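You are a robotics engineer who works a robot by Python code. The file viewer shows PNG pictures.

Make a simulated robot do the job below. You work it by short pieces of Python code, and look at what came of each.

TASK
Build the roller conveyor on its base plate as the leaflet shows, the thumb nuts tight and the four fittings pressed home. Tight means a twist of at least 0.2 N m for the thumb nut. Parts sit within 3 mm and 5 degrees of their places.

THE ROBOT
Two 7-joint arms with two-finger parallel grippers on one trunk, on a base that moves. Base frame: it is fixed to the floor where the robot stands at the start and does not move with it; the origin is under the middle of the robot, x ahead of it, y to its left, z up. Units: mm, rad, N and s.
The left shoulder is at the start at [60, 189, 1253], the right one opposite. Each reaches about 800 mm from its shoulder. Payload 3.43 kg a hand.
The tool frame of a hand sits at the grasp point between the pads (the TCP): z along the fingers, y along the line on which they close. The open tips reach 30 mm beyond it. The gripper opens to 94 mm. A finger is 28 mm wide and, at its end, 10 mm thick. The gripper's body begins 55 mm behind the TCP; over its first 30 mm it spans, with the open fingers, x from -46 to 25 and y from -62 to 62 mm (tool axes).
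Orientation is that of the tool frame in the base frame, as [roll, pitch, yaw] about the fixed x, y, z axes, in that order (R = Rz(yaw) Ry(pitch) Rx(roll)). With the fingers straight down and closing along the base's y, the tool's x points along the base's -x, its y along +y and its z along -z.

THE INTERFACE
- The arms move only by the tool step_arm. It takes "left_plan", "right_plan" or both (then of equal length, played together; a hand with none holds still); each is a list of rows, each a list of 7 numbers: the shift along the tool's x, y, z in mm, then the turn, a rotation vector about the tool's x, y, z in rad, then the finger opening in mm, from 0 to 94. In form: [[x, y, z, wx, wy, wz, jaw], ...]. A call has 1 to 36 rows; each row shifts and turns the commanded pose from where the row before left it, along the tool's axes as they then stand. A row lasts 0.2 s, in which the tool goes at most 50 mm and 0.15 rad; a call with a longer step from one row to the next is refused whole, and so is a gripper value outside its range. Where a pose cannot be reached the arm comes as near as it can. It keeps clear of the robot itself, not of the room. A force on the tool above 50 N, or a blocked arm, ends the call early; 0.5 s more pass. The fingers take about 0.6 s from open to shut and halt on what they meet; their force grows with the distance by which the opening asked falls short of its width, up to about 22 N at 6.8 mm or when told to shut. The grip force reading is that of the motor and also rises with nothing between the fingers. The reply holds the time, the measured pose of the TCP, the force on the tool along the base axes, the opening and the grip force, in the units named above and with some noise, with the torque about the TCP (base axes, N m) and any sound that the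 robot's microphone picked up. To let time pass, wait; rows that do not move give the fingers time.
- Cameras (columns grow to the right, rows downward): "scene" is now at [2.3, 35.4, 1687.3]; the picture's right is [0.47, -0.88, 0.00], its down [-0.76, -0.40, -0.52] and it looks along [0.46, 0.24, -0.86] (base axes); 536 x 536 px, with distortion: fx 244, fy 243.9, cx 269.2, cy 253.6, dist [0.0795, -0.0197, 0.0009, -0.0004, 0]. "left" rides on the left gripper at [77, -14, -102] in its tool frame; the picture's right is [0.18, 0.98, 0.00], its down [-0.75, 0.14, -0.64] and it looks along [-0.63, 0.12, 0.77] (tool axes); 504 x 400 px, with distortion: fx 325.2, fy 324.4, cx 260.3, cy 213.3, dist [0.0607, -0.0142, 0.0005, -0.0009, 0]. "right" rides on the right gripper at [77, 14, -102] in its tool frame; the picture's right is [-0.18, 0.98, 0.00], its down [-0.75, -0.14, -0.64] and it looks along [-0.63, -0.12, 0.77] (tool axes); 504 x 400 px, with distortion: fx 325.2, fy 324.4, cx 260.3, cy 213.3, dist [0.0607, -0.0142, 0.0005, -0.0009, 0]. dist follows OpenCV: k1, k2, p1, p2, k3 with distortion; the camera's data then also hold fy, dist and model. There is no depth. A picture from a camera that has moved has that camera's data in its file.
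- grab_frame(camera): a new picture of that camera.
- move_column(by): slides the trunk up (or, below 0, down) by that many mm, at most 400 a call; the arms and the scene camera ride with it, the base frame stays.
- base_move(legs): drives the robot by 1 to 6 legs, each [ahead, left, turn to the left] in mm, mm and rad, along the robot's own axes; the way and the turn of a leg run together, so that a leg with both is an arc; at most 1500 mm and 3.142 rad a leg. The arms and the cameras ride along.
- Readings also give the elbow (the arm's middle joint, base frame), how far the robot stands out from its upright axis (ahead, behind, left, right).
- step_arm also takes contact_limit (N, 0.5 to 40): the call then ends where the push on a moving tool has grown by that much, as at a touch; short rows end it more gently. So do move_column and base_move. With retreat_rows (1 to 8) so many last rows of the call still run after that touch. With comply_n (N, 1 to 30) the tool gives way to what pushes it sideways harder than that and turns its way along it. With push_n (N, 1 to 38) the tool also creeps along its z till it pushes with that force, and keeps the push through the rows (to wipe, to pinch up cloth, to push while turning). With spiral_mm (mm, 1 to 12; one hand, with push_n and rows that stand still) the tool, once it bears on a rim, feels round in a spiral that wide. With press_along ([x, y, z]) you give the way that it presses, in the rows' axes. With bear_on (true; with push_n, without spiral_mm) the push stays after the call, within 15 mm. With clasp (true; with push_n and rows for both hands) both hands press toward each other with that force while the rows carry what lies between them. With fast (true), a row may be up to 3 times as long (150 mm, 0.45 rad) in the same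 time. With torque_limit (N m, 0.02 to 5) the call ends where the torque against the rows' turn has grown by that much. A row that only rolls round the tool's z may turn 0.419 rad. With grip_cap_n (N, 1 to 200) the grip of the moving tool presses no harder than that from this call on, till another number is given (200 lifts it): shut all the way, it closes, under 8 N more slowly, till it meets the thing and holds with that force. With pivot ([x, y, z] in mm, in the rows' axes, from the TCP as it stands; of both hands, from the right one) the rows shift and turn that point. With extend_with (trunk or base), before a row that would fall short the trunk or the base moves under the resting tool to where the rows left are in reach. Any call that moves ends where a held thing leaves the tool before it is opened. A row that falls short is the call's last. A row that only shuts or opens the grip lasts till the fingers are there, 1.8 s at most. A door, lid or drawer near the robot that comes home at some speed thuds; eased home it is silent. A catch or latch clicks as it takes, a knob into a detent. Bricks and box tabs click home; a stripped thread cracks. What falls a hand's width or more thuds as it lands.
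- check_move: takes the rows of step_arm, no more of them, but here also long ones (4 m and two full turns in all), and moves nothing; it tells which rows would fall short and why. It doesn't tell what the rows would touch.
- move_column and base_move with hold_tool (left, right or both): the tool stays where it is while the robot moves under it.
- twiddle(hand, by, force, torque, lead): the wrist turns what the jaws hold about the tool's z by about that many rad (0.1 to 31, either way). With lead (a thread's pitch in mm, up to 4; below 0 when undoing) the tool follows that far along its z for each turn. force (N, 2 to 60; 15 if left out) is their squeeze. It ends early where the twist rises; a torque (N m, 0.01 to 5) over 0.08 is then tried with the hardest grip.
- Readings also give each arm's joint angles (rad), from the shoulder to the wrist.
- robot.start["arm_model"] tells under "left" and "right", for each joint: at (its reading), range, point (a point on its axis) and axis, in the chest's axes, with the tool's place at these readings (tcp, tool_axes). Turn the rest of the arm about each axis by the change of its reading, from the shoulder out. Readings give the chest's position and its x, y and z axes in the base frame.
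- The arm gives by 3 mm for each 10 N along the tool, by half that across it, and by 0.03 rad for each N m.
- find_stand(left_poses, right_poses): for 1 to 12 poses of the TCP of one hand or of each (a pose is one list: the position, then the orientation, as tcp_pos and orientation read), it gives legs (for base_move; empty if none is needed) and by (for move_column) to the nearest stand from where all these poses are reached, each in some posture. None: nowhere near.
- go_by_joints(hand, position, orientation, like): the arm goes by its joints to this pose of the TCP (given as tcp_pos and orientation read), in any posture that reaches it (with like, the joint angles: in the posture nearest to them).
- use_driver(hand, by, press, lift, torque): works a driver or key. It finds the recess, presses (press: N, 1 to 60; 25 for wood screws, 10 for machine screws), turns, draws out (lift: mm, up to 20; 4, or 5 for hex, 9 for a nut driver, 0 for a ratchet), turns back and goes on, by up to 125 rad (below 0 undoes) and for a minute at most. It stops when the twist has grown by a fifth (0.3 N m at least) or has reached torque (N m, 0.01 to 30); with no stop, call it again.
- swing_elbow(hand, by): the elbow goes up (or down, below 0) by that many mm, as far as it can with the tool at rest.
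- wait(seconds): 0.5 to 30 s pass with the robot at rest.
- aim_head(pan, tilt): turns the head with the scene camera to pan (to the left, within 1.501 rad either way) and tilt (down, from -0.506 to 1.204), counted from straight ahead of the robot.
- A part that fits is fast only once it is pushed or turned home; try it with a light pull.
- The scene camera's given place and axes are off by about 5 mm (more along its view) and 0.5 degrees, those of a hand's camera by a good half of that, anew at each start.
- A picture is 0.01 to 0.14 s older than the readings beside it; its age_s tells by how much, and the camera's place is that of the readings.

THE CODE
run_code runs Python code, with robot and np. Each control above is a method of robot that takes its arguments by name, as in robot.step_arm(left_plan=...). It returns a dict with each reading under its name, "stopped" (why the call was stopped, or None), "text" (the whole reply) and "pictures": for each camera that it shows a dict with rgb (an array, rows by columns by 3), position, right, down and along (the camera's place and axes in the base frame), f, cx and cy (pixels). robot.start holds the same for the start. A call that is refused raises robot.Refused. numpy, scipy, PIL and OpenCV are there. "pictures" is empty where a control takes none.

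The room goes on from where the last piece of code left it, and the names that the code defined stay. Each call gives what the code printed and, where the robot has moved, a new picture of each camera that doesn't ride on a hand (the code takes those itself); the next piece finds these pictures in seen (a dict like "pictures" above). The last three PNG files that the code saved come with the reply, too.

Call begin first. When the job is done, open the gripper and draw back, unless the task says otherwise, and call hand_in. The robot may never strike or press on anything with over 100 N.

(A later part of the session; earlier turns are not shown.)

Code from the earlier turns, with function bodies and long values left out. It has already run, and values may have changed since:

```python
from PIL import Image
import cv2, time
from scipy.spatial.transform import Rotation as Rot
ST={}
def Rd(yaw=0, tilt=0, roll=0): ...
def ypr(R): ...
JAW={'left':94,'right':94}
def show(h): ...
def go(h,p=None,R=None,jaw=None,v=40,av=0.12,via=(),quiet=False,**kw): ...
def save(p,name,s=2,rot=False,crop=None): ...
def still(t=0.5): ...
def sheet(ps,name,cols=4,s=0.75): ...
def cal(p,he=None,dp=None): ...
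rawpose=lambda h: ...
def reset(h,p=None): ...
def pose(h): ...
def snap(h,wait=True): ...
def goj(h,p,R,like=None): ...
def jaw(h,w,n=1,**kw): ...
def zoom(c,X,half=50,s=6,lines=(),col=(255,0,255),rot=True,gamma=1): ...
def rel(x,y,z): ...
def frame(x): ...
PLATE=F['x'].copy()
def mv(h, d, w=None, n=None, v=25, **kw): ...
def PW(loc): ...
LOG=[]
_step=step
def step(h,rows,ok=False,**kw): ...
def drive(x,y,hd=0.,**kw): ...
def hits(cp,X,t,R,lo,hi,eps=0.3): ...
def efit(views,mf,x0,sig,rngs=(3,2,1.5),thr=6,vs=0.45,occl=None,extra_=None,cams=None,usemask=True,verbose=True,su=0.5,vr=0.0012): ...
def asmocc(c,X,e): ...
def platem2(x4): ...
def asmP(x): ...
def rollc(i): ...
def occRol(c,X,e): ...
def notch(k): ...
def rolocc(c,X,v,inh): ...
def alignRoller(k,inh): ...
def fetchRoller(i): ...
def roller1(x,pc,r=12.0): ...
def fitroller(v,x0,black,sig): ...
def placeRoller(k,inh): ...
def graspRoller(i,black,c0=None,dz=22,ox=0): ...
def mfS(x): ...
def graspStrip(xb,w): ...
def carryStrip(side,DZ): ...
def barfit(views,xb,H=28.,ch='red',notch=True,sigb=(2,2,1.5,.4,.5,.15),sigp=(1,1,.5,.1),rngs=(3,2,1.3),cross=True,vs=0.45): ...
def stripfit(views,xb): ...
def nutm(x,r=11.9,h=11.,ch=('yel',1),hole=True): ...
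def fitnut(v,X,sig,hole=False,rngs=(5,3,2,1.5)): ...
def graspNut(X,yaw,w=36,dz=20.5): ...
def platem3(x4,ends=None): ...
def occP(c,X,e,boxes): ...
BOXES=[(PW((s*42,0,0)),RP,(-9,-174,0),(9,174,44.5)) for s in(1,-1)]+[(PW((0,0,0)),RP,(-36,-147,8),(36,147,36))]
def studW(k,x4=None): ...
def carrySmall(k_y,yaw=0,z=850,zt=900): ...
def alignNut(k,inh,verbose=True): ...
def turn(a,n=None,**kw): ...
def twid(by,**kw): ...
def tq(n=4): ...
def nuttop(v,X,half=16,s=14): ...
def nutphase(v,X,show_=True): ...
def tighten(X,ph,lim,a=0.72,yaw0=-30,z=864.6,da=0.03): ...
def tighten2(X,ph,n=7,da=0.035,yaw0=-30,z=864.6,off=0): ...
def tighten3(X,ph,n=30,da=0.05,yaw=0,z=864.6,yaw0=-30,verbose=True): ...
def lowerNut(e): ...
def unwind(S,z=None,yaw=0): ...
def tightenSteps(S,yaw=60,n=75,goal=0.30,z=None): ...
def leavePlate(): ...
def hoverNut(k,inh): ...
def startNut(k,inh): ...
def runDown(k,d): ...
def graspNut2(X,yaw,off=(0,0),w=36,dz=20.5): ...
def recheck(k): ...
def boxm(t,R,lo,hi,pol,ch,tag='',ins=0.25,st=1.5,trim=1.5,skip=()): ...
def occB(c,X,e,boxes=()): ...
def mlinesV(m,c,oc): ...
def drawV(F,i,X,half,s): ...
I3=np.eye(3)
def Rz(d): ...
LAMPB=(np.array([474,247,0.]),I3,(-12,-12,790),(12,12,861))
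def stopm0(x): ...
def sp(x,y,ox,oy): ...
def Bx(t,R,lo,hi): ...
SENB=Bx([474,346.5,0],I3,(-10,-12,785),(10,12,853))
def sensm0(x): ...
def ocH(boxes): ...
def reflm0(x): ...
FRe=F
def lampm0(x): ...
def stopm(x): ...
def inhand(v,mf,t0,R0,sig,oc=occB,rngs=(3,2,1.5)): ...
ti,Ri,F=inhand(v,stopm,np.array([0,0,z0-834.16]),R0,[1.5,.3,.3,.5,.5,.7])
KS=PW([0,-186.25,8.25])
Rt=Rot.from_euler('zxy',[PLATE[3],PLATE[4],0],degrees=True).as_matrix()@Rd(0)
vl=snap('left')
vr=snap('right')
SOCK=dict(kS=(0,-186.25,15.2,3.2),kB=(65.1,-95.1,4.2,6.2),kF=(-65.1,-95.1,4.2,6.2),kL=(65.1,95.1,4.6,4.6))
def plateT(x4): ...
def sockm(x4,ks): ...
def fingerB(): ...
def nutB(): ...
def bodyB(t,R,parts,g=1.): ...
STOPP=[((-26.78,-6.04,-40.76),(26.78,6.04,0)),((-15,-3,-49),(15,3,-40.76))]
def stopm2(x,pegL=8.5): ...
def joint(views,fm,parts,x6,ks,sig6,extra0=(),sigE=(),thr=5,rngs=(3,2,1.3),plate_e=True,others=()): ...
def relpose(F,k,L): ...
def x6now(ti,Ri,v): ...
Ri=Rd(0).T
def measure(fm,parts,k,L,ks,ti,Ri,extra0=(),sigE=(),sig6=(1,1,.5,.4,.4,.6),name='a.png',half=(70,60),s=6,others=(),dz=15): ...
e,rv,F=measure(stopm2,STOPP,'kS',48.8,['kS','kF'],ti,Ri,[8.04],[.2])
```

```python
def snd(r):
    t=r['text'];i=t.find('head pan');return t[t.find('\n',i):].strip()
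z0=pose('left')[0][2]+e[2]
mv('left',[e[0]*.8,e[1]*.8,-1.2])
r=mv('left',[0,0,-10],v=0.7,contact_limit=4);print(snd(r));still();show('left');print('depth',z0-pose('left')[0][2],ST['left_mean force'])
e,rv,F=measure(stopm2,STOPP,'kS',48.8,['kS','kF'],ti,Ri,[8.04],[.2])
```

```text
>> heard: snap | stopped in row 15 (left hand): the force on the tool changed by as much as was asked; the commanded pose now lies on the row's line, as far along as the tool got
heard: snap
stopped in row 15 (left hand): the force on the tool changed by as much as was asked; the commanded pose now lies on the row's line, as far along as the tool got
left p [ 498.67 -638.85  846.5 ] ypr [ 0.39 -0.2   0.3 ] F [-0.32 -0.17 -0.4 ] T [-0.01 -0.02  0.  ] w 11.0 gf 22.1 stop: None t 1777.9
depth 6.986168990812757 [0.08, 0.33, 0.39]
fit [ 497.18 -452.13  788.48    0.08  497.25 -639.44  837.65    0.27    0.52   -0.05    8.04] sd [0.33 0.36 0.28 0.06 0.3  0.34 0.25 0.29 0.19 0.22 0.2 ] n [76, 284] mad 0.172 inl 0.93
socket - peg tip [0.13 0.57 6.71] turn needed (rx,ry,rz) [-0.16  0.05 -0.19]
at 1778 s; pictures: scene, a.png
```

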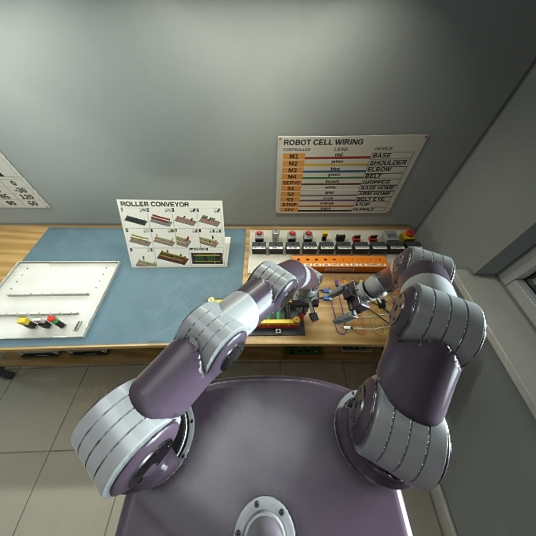

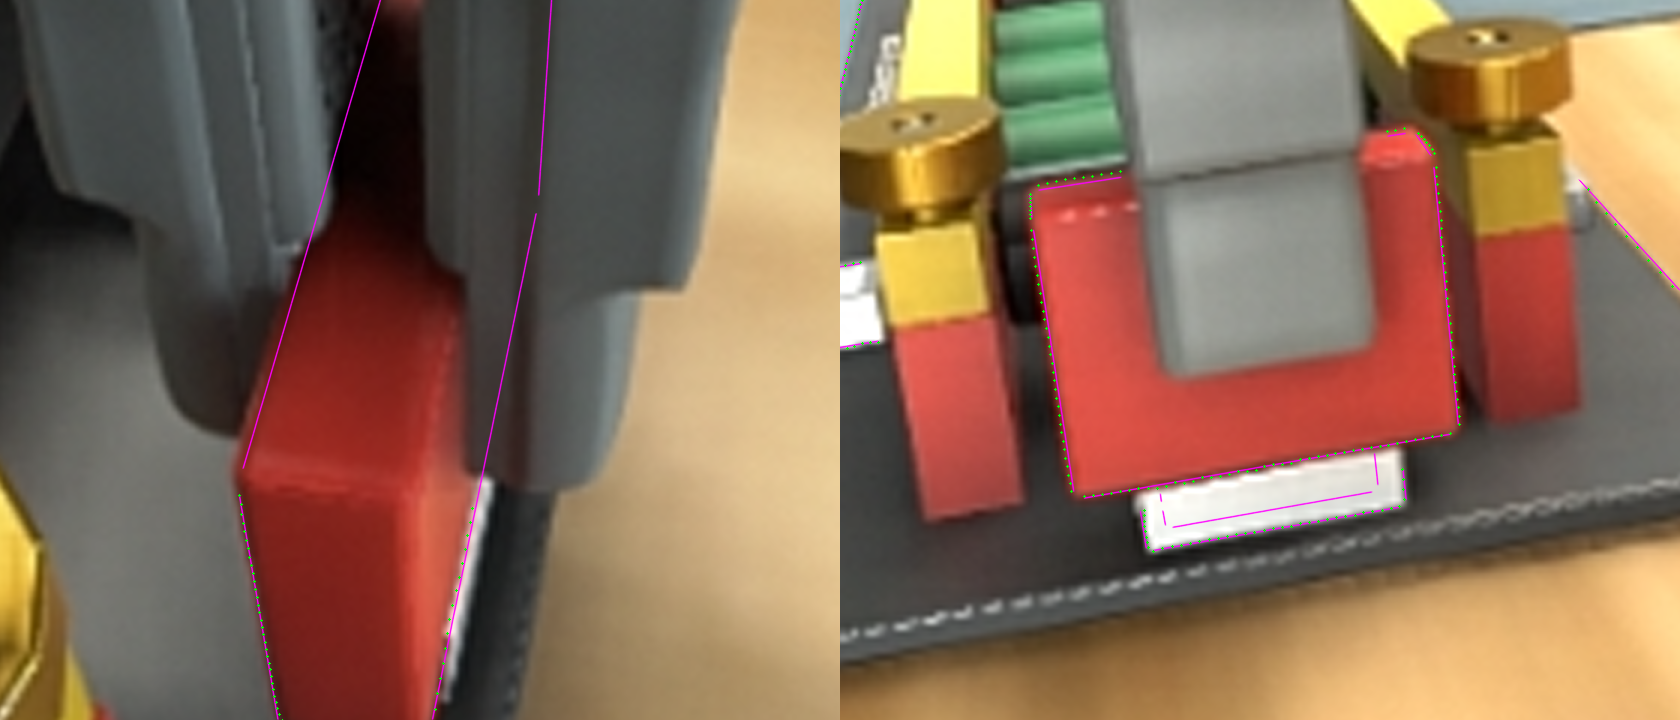

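```python
print([(i,l[2][l[2].find('heard'):][:30]) for i,l in enumerate(LOG) if 'heard' in l[2]],len(LOG))
def pressHeld(n=12,rows=8):
    z=rawpose('left')[0][2];r=step('left',[[0,0,0,0,0,0,JAW['left']]]*rows,push_n=n);print(snd(r),'dz',rawpose('left')[0][2]-z,'F',ST['left_force']);return r
pressHeld(12);still();reset('left');show('left');print(ST['left_mean force'])
e,rv,F=measure(stopm2,STOPP,'kS',48.8,['kS','kF'],ti,Ri,[8.04],[.2])
```

```text
[(738, 'heard: snap\nstopped in row 15 ')] 739
] dz 0.0 F [-2.6, 1.3, 12.0]
left p [ 498.74 -638.93  846.48] ypr [ 0.4  -0.24  0.33] F [-1.81  2.99 11.3 ] T [0.03 0.1  0.  ] w 11.0 gf 21.7 stop: None t 1780.7
[-3.71, 1.62, 12.11]
fit [ 497.57 -452.16  788.34    0.06  497.58 -639.58  837.53    0.21    0.55   -0.1     8.04] sd [0.34 0.36 0.28 0.06 0.3  0.34 0.25 0.29 0.19 0.21 0.2 ] n [77, 284] mad 0.176 inl 0.93
socket - peg tip [0.11 0.65 6.68] turn needed (rx,ry,rz) [-0.19  0.09 -0.15]
at 1781 s; pictures: scene, a.png
```

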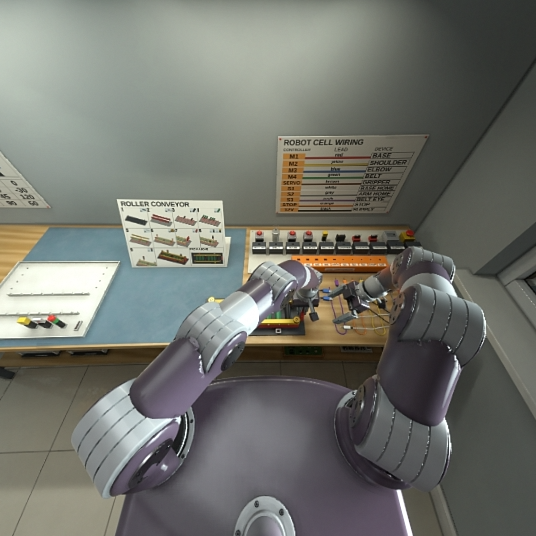

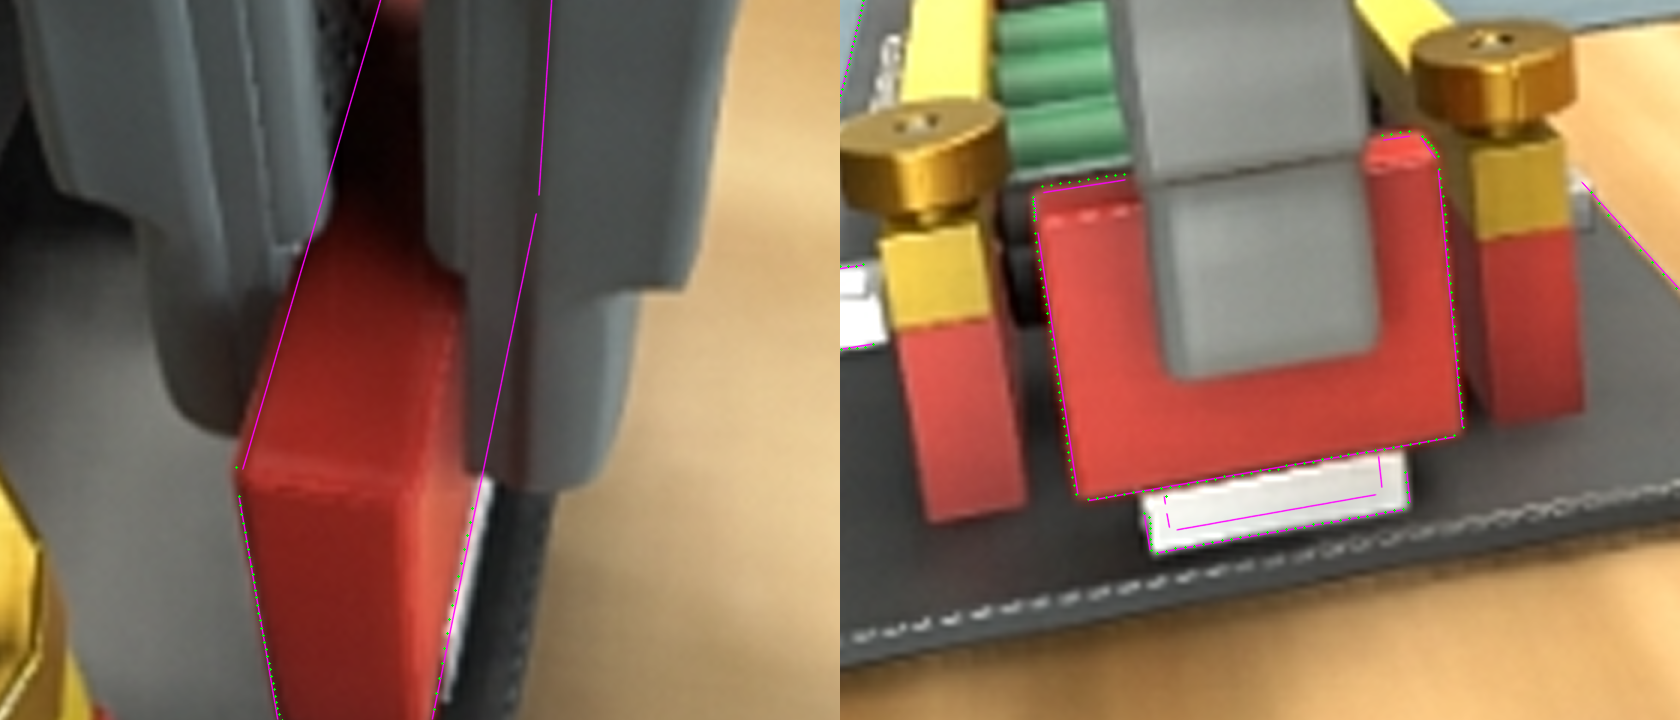

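```python
def pullTest(lim=2.2,n=22,d=0.5):
    z0=rawpose('left')[0][2];out=[]
    for i in range(n):
        fz=ST['left_mean force'][2] if i else 99
        dd=1.5 if 6<fz<90 else d
        _step('left',[[0,0,-dd,0,0,0,JAW['left']]]);still();fz=ST['left_mean force'][2];out.append((round(rawpose('left')[0][2]-z0,1),fz))
        if fz<-lim or (rawpose('left')[0][2]-z0>3): break
    print(out);reset('left');return fz<-lim
pressHeld(20,6);still();reset('left');print(ST['left_mean force'])
e,rv,F=measure(stopm2,STOPP,'kS',48.8,['kS','kF'],ti,Ri,[8.04],[.2],name=None)
held=pullTest();print('held',held)
e,rv,F=measure(stopm2,STOPP,'kS',48.8,['kS','kF'],ti,Ri,[8.04],[.2])
```

```text
] dz 0.0 F [-5.7, 2.3, 19.0]
[-5.67, 2.5, 18.4]
fit [ 497.58 -452.2   788.22    0.06  497.66 -639.65  837.51    0.17    0.52    0.03    8.04] sd [0.34 0.36 0.28 0.06 0.3  0.34 0.25 0.29 0.19 0.21 0.2 ] n [77, 283] mad 0.155 inl 0.94
socket - peg tip [0.14 0.72 6.58] turn needed (rx,ry,rz) [-0.16 -0.04 -0.11]
[(np.float64(0.0), 18.83), (np.float64(0.0), 16.53), (np.float64(0.0), 14.23), (np.float64(0.0), 9.18), (np.float64(0.0), 4.67), (np.float64(0.0), 4.59), (np.float64(0.0), 2.32), (np.float64(0.0), 2.57), (np.float64(0.0), 0.14), (np.float64(0.0), 0.17), (np.float64(0.0), -2.37)]
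held True
fit [ 497.24 -452.09  788.43    0.09  497.34 -639.46  837.69    0.27    0.55    0.      8.04] sd [0.33 0.36 0.28 0.06 0.3  0.34 0.25 0.29 0.19 0.21 0.2 ] n [76, 284] mad 0.143 inl 0.94
socket - peg tip [0.19 0.61 6.62] turn needed (rx,ry,rz) [-0.19 -0.   -0.18]
at 1793 s; pictures: scene, a.png
```

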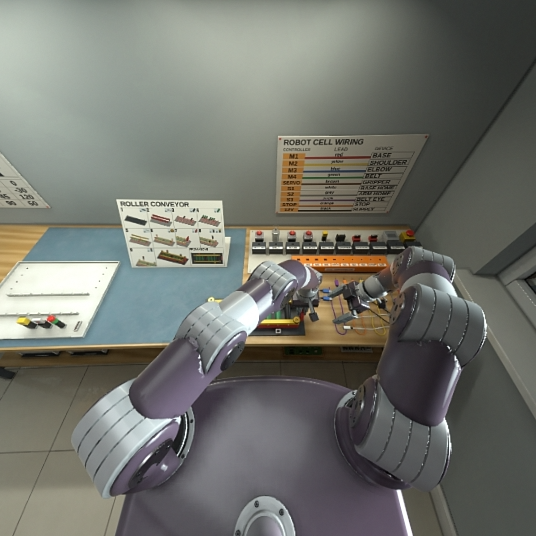

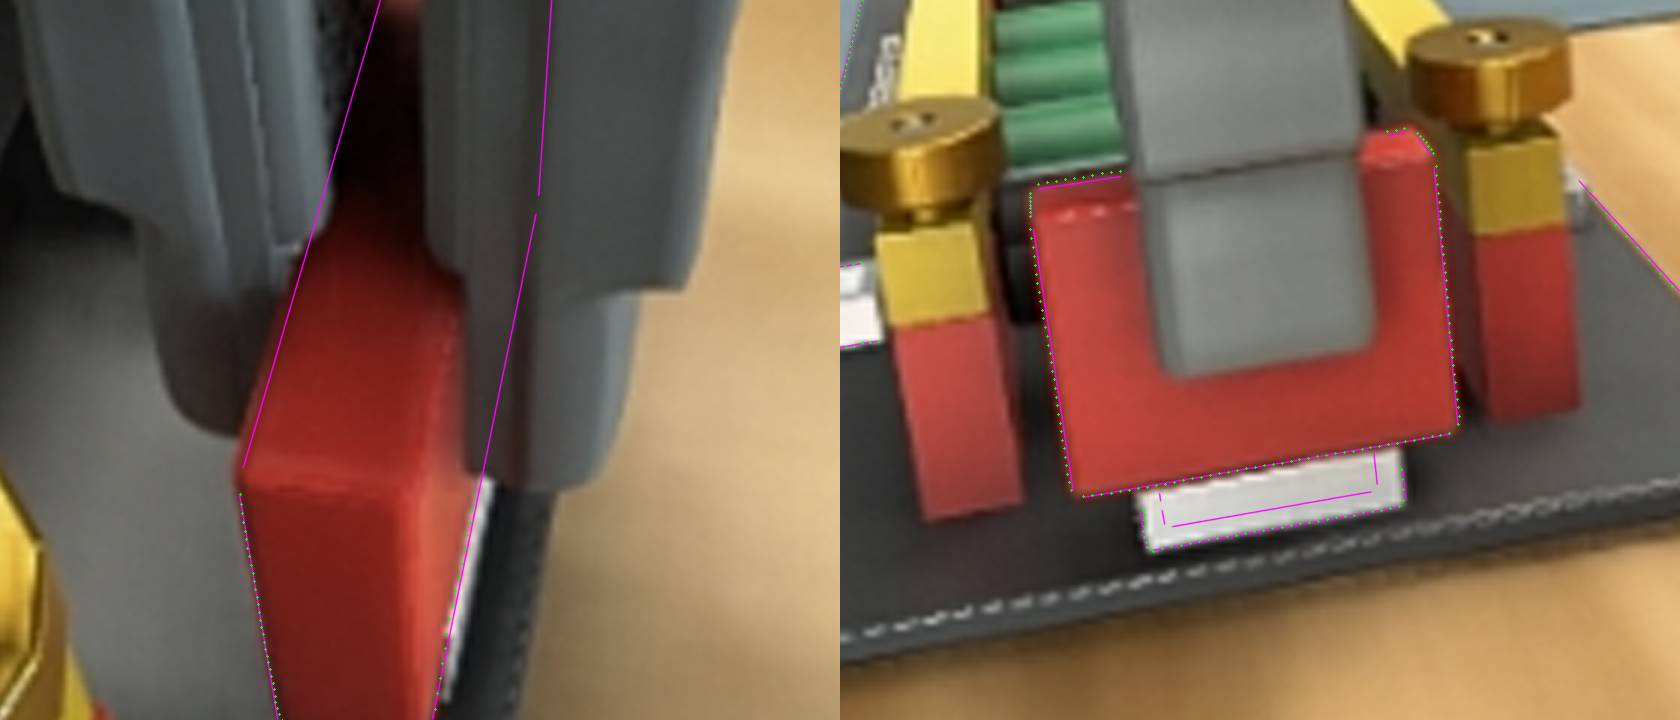

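```python
mv('left',[0,0,-0.8]);jaw('left',22);reset('left');mv('left',[0,0,12],v=4);mv('left',[0,0,55],v=15)
vr=snap('right');save(zoom(cal(vr),KS+[0,0,25],(110,90),4),'a.png',1)
go('right',(440,-830,990),Rd(90,0),via=[((470,-820,960),Rd(90,0))],quiet=True);go('right',rel(280,-440,1000),Rd(0))
import os,glob
print(sorted(glob.glob('*.png')))
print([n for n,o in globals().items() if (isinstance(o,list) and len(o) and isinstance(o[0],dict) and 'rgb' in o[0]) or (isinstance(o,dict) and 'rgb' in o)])
```

```text
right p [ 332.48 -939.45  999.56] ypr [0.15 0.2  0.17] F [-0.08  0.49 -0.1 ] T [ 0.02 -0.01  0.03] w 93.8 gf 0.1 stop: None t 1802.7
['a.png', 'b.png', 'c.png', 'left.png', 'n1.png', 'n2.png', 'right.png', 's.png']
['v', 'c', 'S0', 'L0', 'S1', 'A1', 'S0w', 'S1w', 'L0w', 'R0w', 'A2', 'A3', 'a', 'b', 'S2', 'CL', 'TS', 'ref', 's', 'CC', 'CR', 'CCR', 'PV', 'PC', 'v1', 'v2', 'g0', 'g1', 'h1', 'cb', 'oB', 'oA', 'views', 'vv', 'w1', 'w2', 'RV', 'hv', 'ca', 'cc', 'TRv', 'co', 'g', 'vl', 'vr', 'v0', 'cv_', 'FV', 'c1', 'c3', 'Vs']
at 1803 s; pictures: scene, a.png
```

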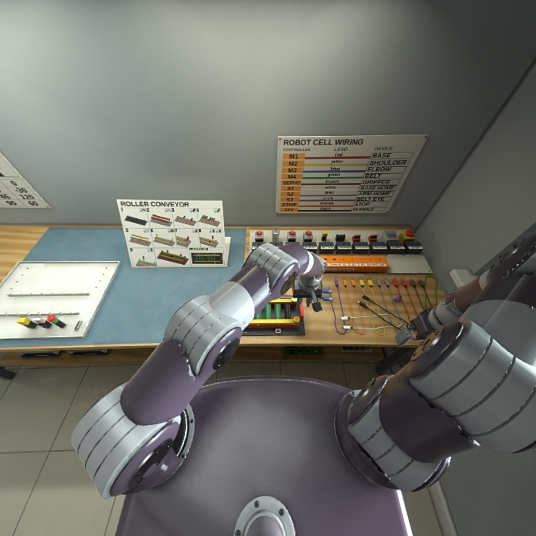

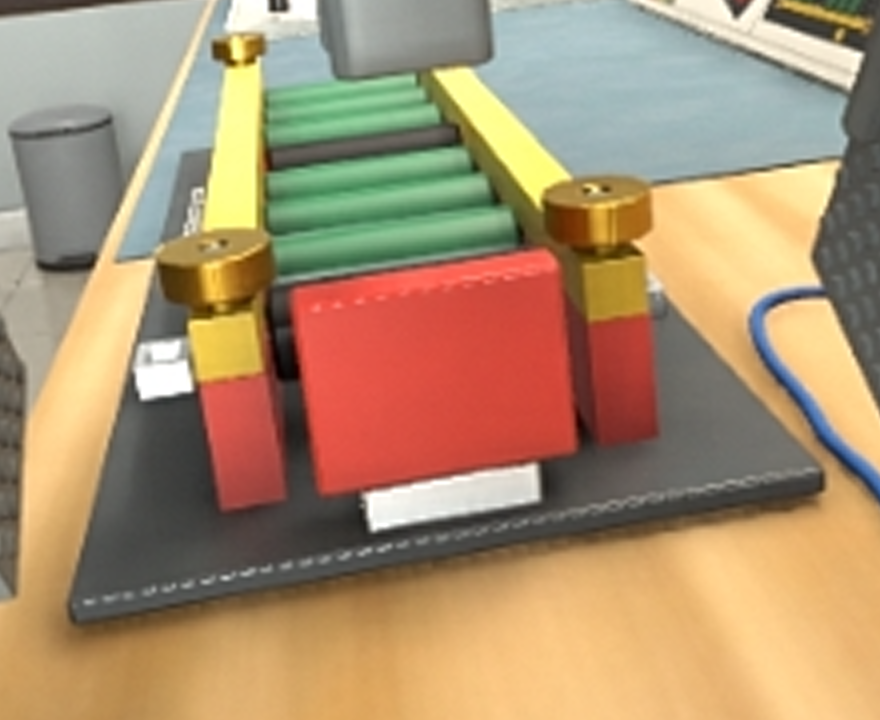

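```python
L=[]
for n in ['A1','A2','A3','L0','a','b','ref','s']:
    o=globals()[n];os_=o if isinstance(o,list) else [o]
    for i,p in enumerate(os_):
        if p['rgb'].shape[:2]==(400,504):
            im=np.ascontiguousarray(p['rgb'][::-1,::-1]).copy();cv2.putText(im,'%s %d'%(n,i),(5,30),0,1,(255,0,255),2);L.append(im)
print(len(L));sheet(L[:20],'a.png',5,0.7)
```

```text
7
at 1803 s; pictures: a.png
```

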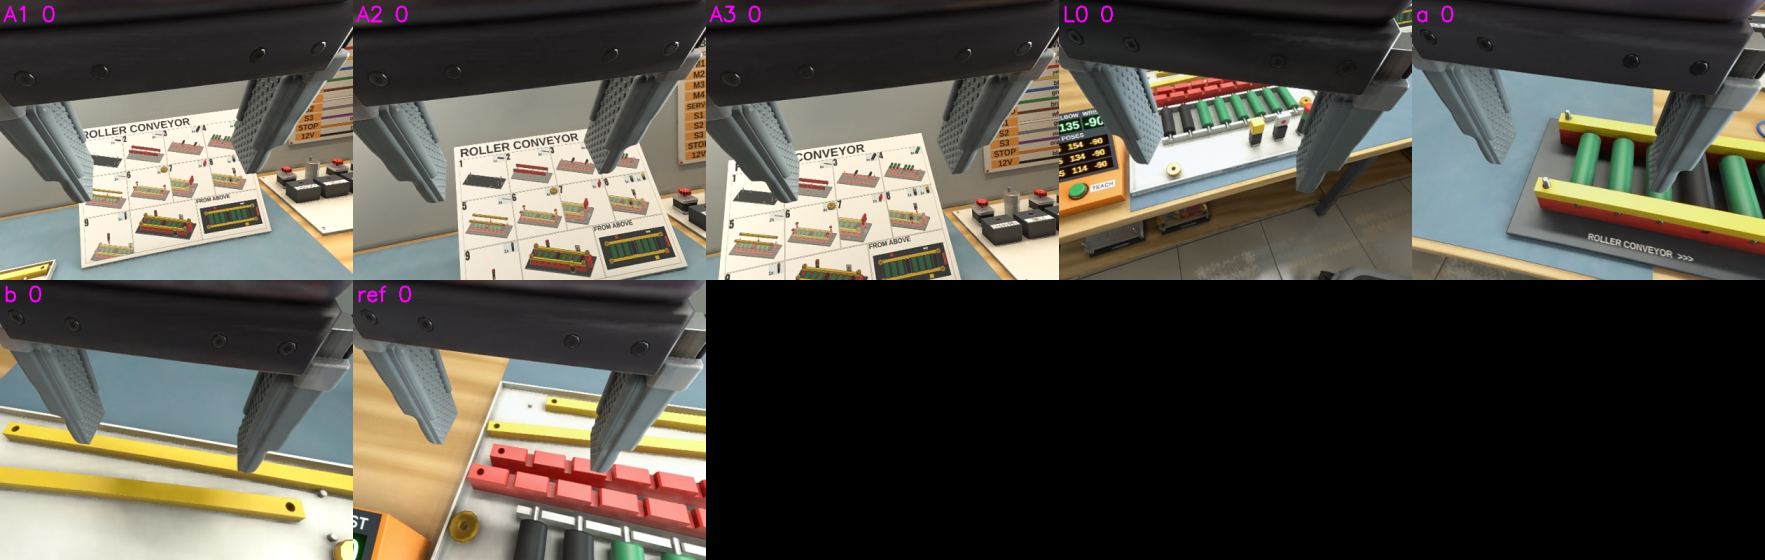

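```python
go('left',rel(450,200,950),Rd(0),jaw=94,quiet=True);drive(120,-400)
print(Rd(0,25)[:,2])
LV=[]
for p in [(670,-235,880),(690,-245,935),(670,-110,880)]:
    go('left',p,Rd(0,25),via=[((630,p[1],930),Rd(0,25))] if not LV else [],v=25);LV.append(snap('left'))
go('left',rel(450,245,950),Rd(0),via=[((620,-130,930),Rd(0,25))])
for i,v in enumerate(LV): save(v,'abc'[i]+'.png',3.4,True,crop=(0,0,504,290))
```

```text
base [ 119.94 -395.08] 0.11 None 1807.3
[ 0.42  0.   -0.91]
left p [ 669.9  -235.19  880.42] ypr [-0.04 24.87  0.03] F [ 0.4  -0.32  0.6 ] T [ 0.02 -0.03 -0.03] w 93.7 gf 0.1 stop: None t 1809.1
left p [ 689.87 -245.1   935.07] ypr [ 0.   24.92  0.01] F [-0.17  0.32 -0.8 ] T [-0.    0.01  0.03] w 93.7 gf 0.0 stop: None t 1810.6
left p [ 669.7  -109.72  880.1 ] ypr [-0.   25.1  -0.02] F [-0.23 -0.44 -0.5 ] T [-0.01 -0.02  0.01] w 93.7 gf 0.0 stop: None t 1812.8
  >> left hand out of reach, approached as far as the arm can: row 5 (row 5: the arm can't take that pose from this posture; short by 13.0 mm and 0.105 rad)
   (pose re-synced)
left p [ 592.44 -140.42  939.47] ypr [ 0.13 12.73  0.18] F [-0.29 -1.2  -0.8 ] T [ 0.01 -0.03  0.01] w 93.7 gf 0.1 stop: None t 1814.7
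Traceback (most recent call last):
  File "code171", line 6, in <module>
    go('left',rel(450,245,950),Rd(0),via=[((620,-130,930),Rd(0,25))])
    ~~^^^^^^^^^^^^^^^^^^^^^^^^^^^^^^^^^^^^^^^^^^^^^^^^^^^^^^^^^^^^^^^
  File "code4", line 54, in go
    r=step(h,rows[i:i+36],**kw)
  File "code44", line 11, in step
    if 'out of reach' in r['text'] and not ok: show(h);raise Halt('reach')
                                                       ^^^^^^^^^^^^^^^^^^^
Halt: reach
at 1815 s; pictures: scene
```

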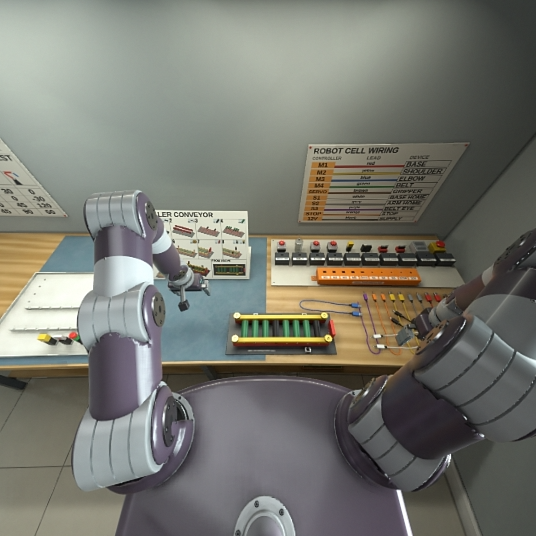

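```python
print(ST['left_joint angles'],[v['q'] for v in LV])
for i,v in enumerate(LV): save(v,'abc'[i]+'.png',3.4,True,crop=(0,0,504,290))
```

```text
[0.178, 1.051, -0.098, 1.991, -1.011, -0.044, 0.836] [[-0.066, 0.675, 1.121, 0.853, -0.412, 0.065, 0.469], [-0.087, 0.637, 0.942, 1.012, -0.316, 0.115, 0.391], [0.239, 1.08, 0.372, 1.389, -0.672, -0.166, 0.447]]
at 1815 s; pictures: a.png, b.png, c.png
```

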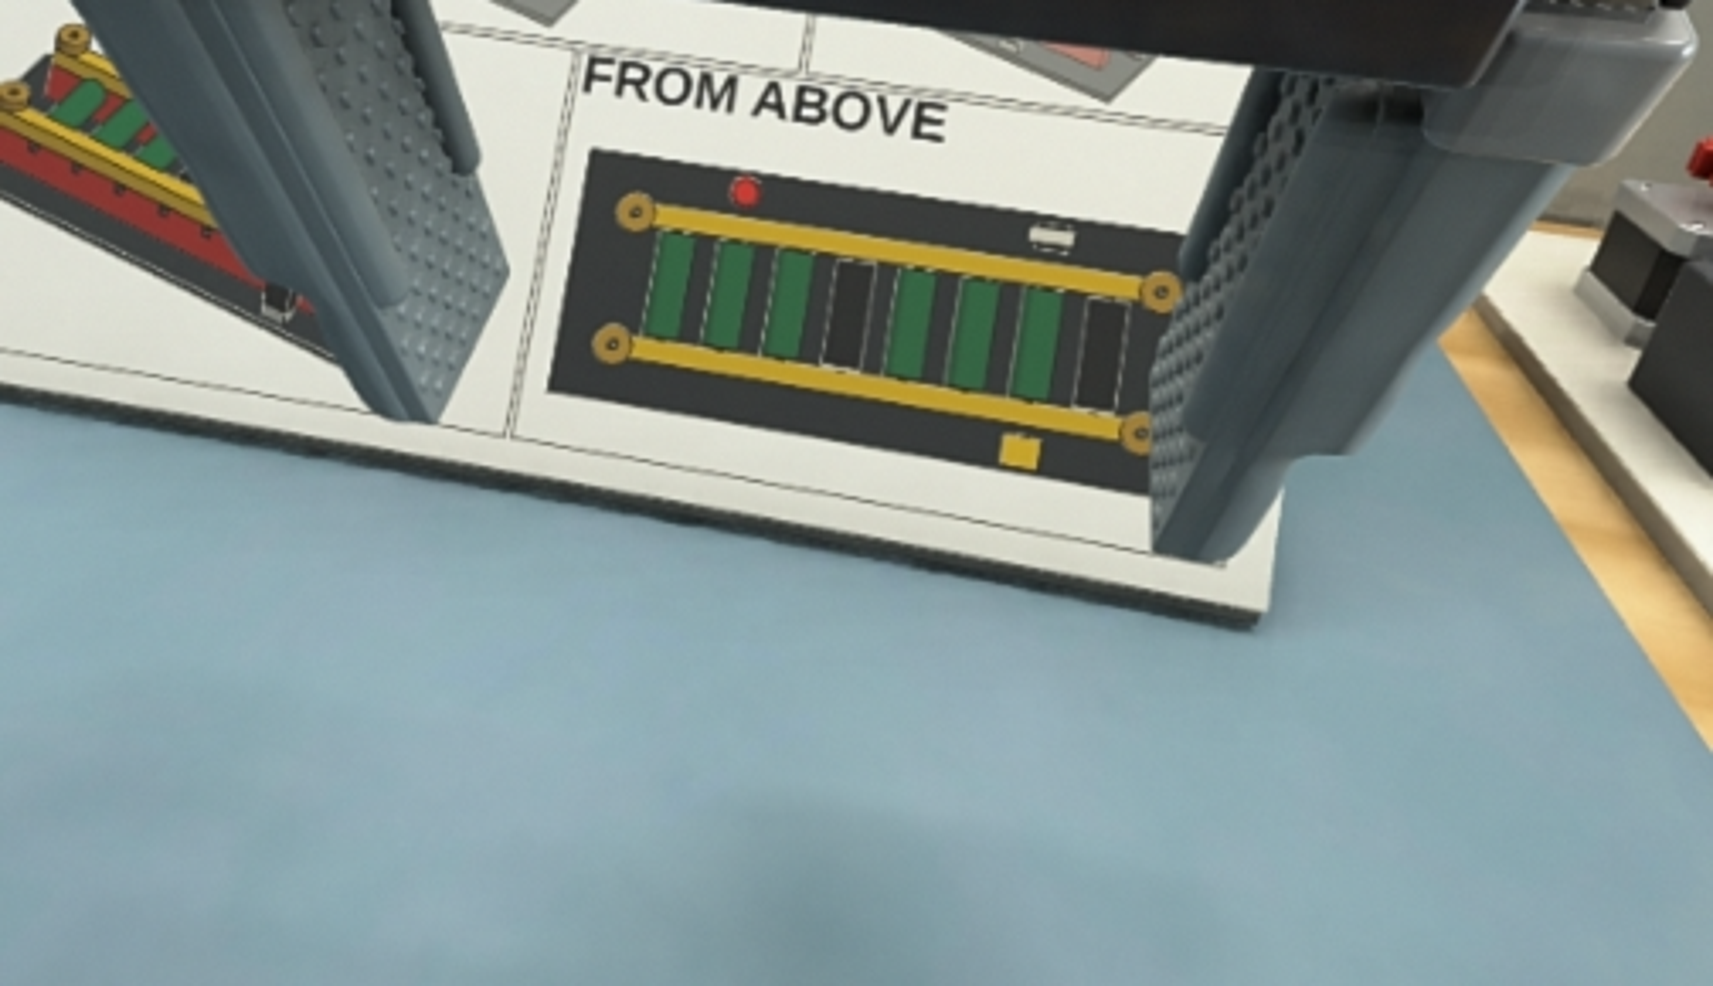

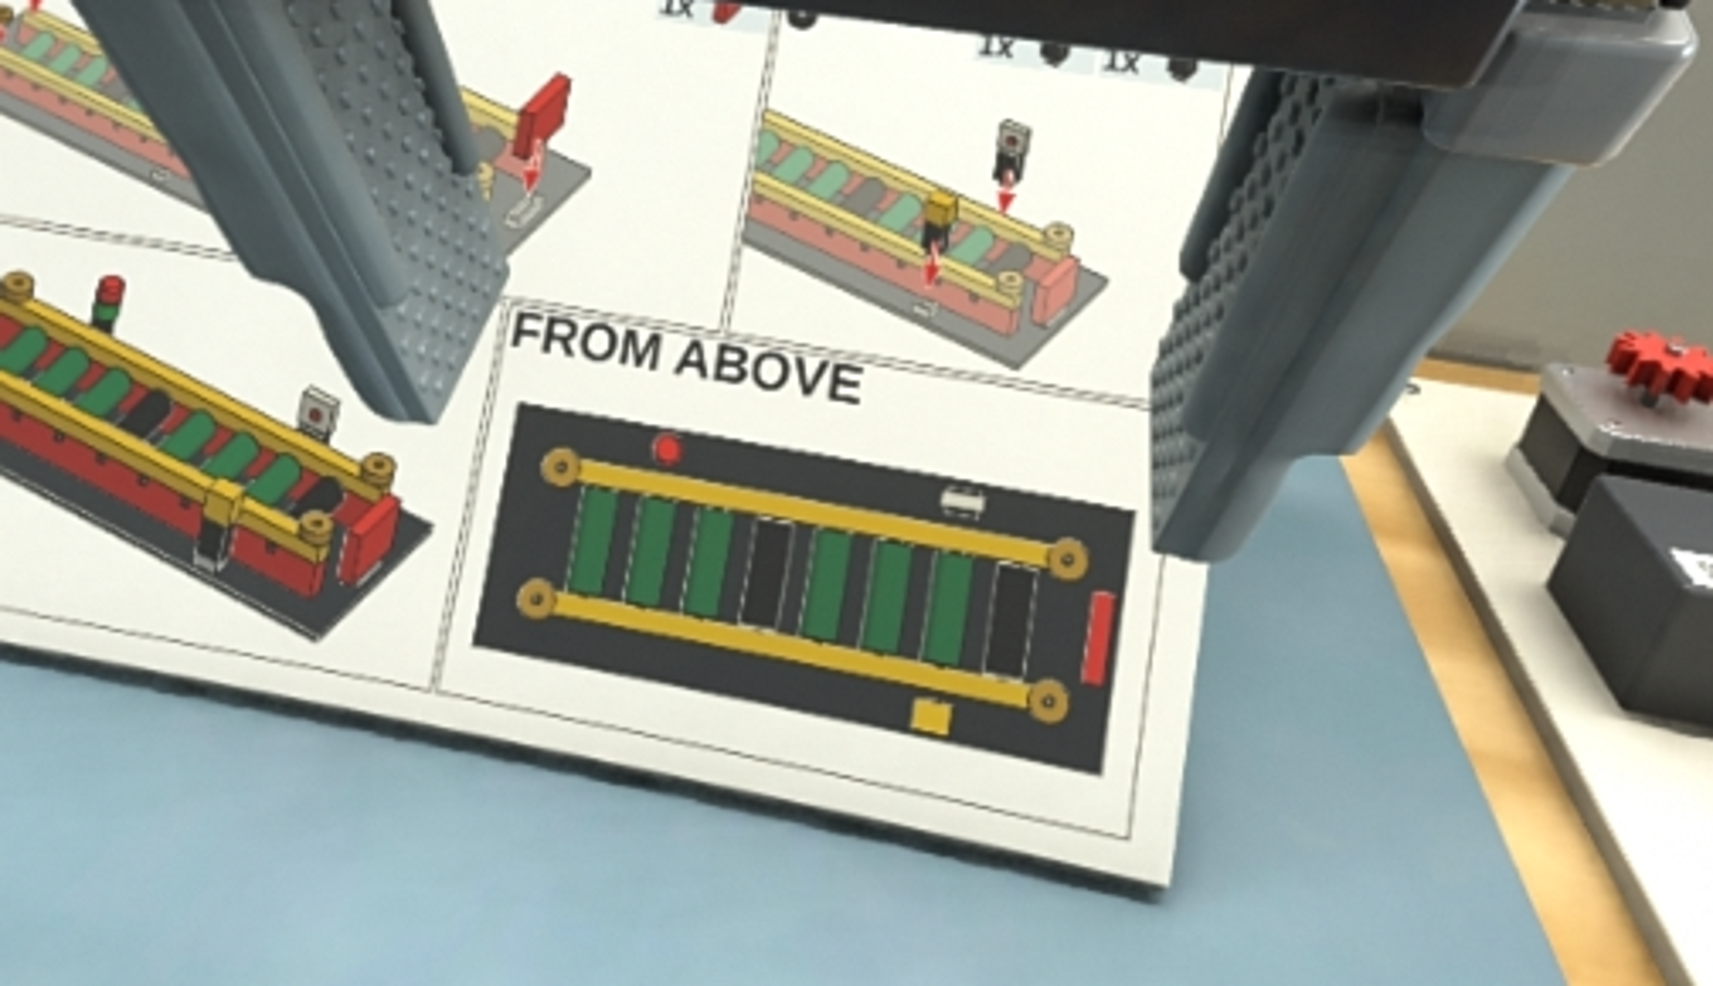

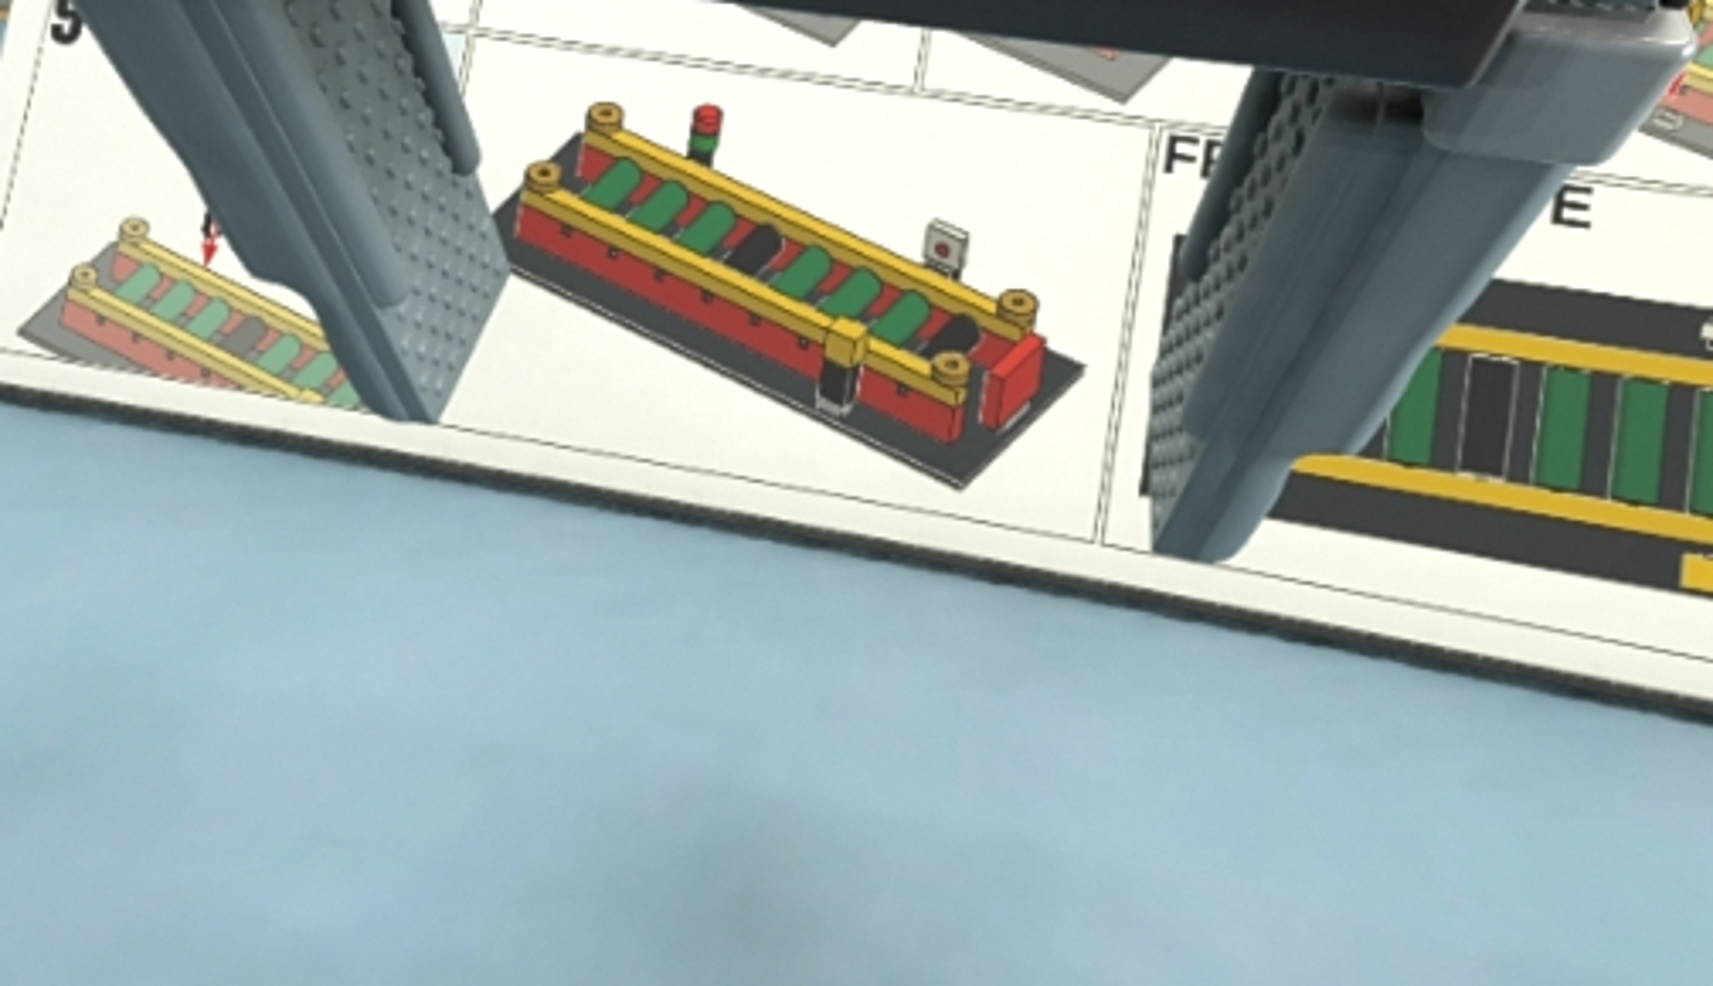

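```python
reset('left');drive(-40,-395)
goj('left',rel(480,245,990),Rd(0),like=[0,0.7,0.6,1.3,0,0.5,0]);print(ST['left_joint angles']);show('left')
```

```text
base [ -46.79 -393.8 ] -0.11 None 1817.2
left p [ 434.8  -149.26  991.94] ypr [ 0.13 -0.02  0.02] F [0.1  0.62 0.  ] T [-0.03  0.05  0.02] w 93.7 gf 0.1 stop: None t 1819.0
[0.141, 0.653, 0.415, 1.545, 0.0, 0.529, -0.138]
[0.141, 0.653, 0.415, 1.545, 0.0, 0.529, -0.138]
left p [ 434.8  -149.26  991.94] ypr [ 0.13 -0.02  0.02] F [0.1  0.62 0.  ] T [-0.03  0.05  0.02] w 93.7 gf 0.1 stop: None t 1819.0
at 1819 s; pictures: scene
```

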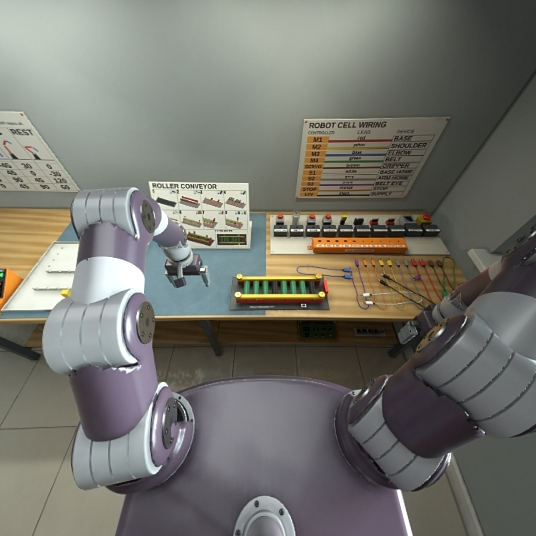

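```python
drive(15,50)
REFP=[((-4.17,-13.01,-25.33),(4.17,13.01,0)),((-7.86,-9.8,-59.49),(7.86,9.8,-25.33)),((-4,-6,-68),(4,6,-59.49))]
SENP=[((-8.95,-10.79,-24.88),(8.95,10.79,0)),((-7.85,-9.7,-58.58),(7.85,9.7,-24.88)),((-4,-6,-67),(4,6,-58.58))]
def twobox(x,P,pol,ch,pegL=None,top=False):
    t,R=frame(x[:6]);m=boxm(t,R,*P[0],pol,ch,tag='h',ins=0.4,st=1.2)
    p=boxm(t,R,*P[1],-1,'g',tag='p',ins=0.15,st=1.2,skip=() if top else('top',))
    for e in p: e['hb']=(t,R,tuple(np.array(P[0][0])-[.6,.6,0]),tuple(np.array(P[0][1])+[.6,.6,0]))
    return m+p
reflm=lambda x:twobox(x,REFP,0,'g',top=True)
sensm=lambda x:twobox(x,SENP,1,'yel')
def lineup(mf,X0,oc,w,zs=(42,36),yaw=None,thr=5):
    yaw=X0[3] if yaw is None else yaw
    go('left',(X0[0],X0[1],X0[2]+zs[0]),Rd(yaw),jaw=w,via=[((X0[0],X0[1],935),Rd(yaw))],v=20,quiet=True)
    x=np.r_[X0[:4],0,0]
    for z in list(zs[1:])+[None]:
        v=snap('left');F=efit([v],mf,x,[2,2,.3,1,.3,.3],vs=0,occl=oc,rngs=(4,3,2,1.5),thr=thr);F['mf']=mf;F['oc']=oc
        d=F['x'][:3]-v['tcpc'][0];print('top - tcp',d,ypr(v['tcpc'][1]));assert np.abs(d[:2]).max()<4
        if z: mv('left',[d[0],d[1],d[2]+z])
    return F,d
oc=ocH([SENB,LAMPB]);F,d=lineup(reflm,FRe['x'],oc,34)
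Image.fromarray(drawV(F,0,F['x'][:3]-[0,0,10],(130,110),4)).save('a.png')
```

```text
base [17.92 53.52] -0.23 None 1822.4
fit [473.58 296.45 853.02  -0.76  -0.18   0.11] sd [0.16 0.08 0.26 0.35 0.11 0.12] n [137] mad 0.111 inl 0.93
top - tcp [ -0.72  -0.08 -41.95] [-0.38 -0.07  0.02]
fit [474.   296.33 852.95  -0.62  -0.11   0.2 ] sd [0.16 0.08 0.25 0.35 0.11 0.13] n [139] mad 0.176 inl 0.93
top - tcp [ -0.27   0.11 -35.73] [-0.41 -0.03  0.13]
at 1825 s; pictures: scene, a.png
```

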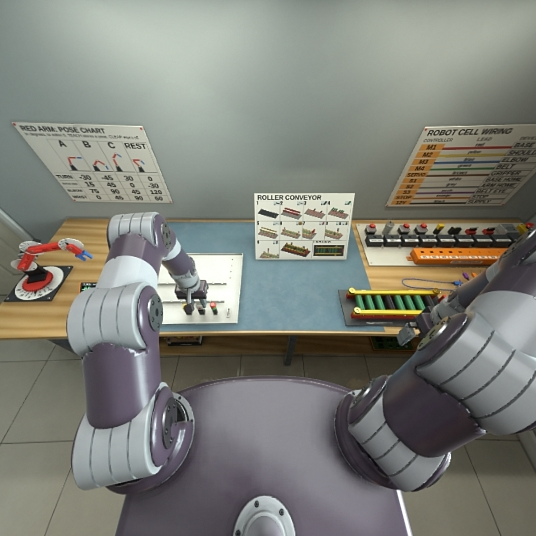

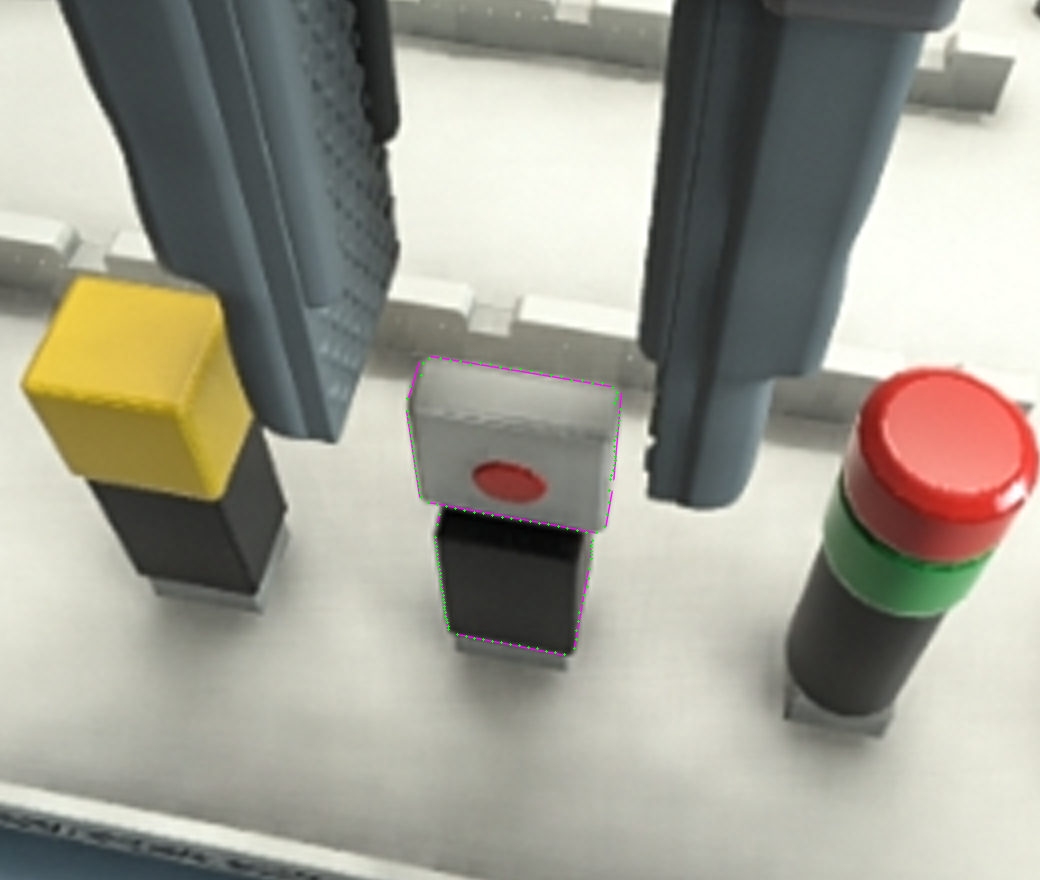

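```python
def takeOut(mf,F,d,dz,wlim,oc,sig=(1.5,.3,.3,.5,.4,.7)):
    top=F['x'][2]
    mv('left',[d[0],d[1],-2]);r=mv('left',[0,0,d[2]+2+dz],v=3,contact_limit=3);assert not r['stopped']
    jaw('left',0,grip_cap_n=200);still();show('left');print(ST['left_mean force']);assert wlim[0]<ST['left_gripper_width']<wlim[1]
    z0=pose('left')[0][2]
    for i in range(3):
        mv('left',[0,0,3],v=1.5);print(ST['left_force']);assert ST['left_force'][2]>-4
    mv('left',[0,0,19],v=6);v=snap('left');show('left')
    ti,Ri,F=inhand(v,mf,np.array([0,0,z0-top]),Rd(0).T,sig,oc=oc);Image.fromarray(drawV(F,0,F['x'][:3]-[0,0,25],(110,100),4)).save('a.png')
    return ti,Ri
ti,Ri=takeOut(reflm,F,d,11,(23.5,27),ocH([]))
```

```text
left p [474.1  296.64 864.2 ] ypr [-0.37 -0.08  0.1 ] F [ 0.59  0.48 -0.3 ] T [-0.01  0.    0.05] w 24.7 gf 22.0 stop: None t 1828.9
[-0.29, -0.52, -0.02]
[0.3, -0.7, 0.5]
[0.7, 0.3, 0.0]
[-0.1, 0.1, 0.1]
left p [474.1  297.16 892.52] ypr [-0.41 -0.12  0.16] F [-0.27 -0.31  0.7 ] T [-0.   -0.01 -0.05] w 24.7 gf 21.7 stop: None t 1832.9
fit [474.36 297.07 881.31  -0.47   0.04  -0.15] sd [0.22 0.16 0.27 0.37 0.19 0.19] n [69] mad 0.061 inl 1.0
in hand [-0.35 -0.17 11.27] rot [ 0.15 -0.3   0.05]
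at 1833 s; pictures: scene, a.png
```

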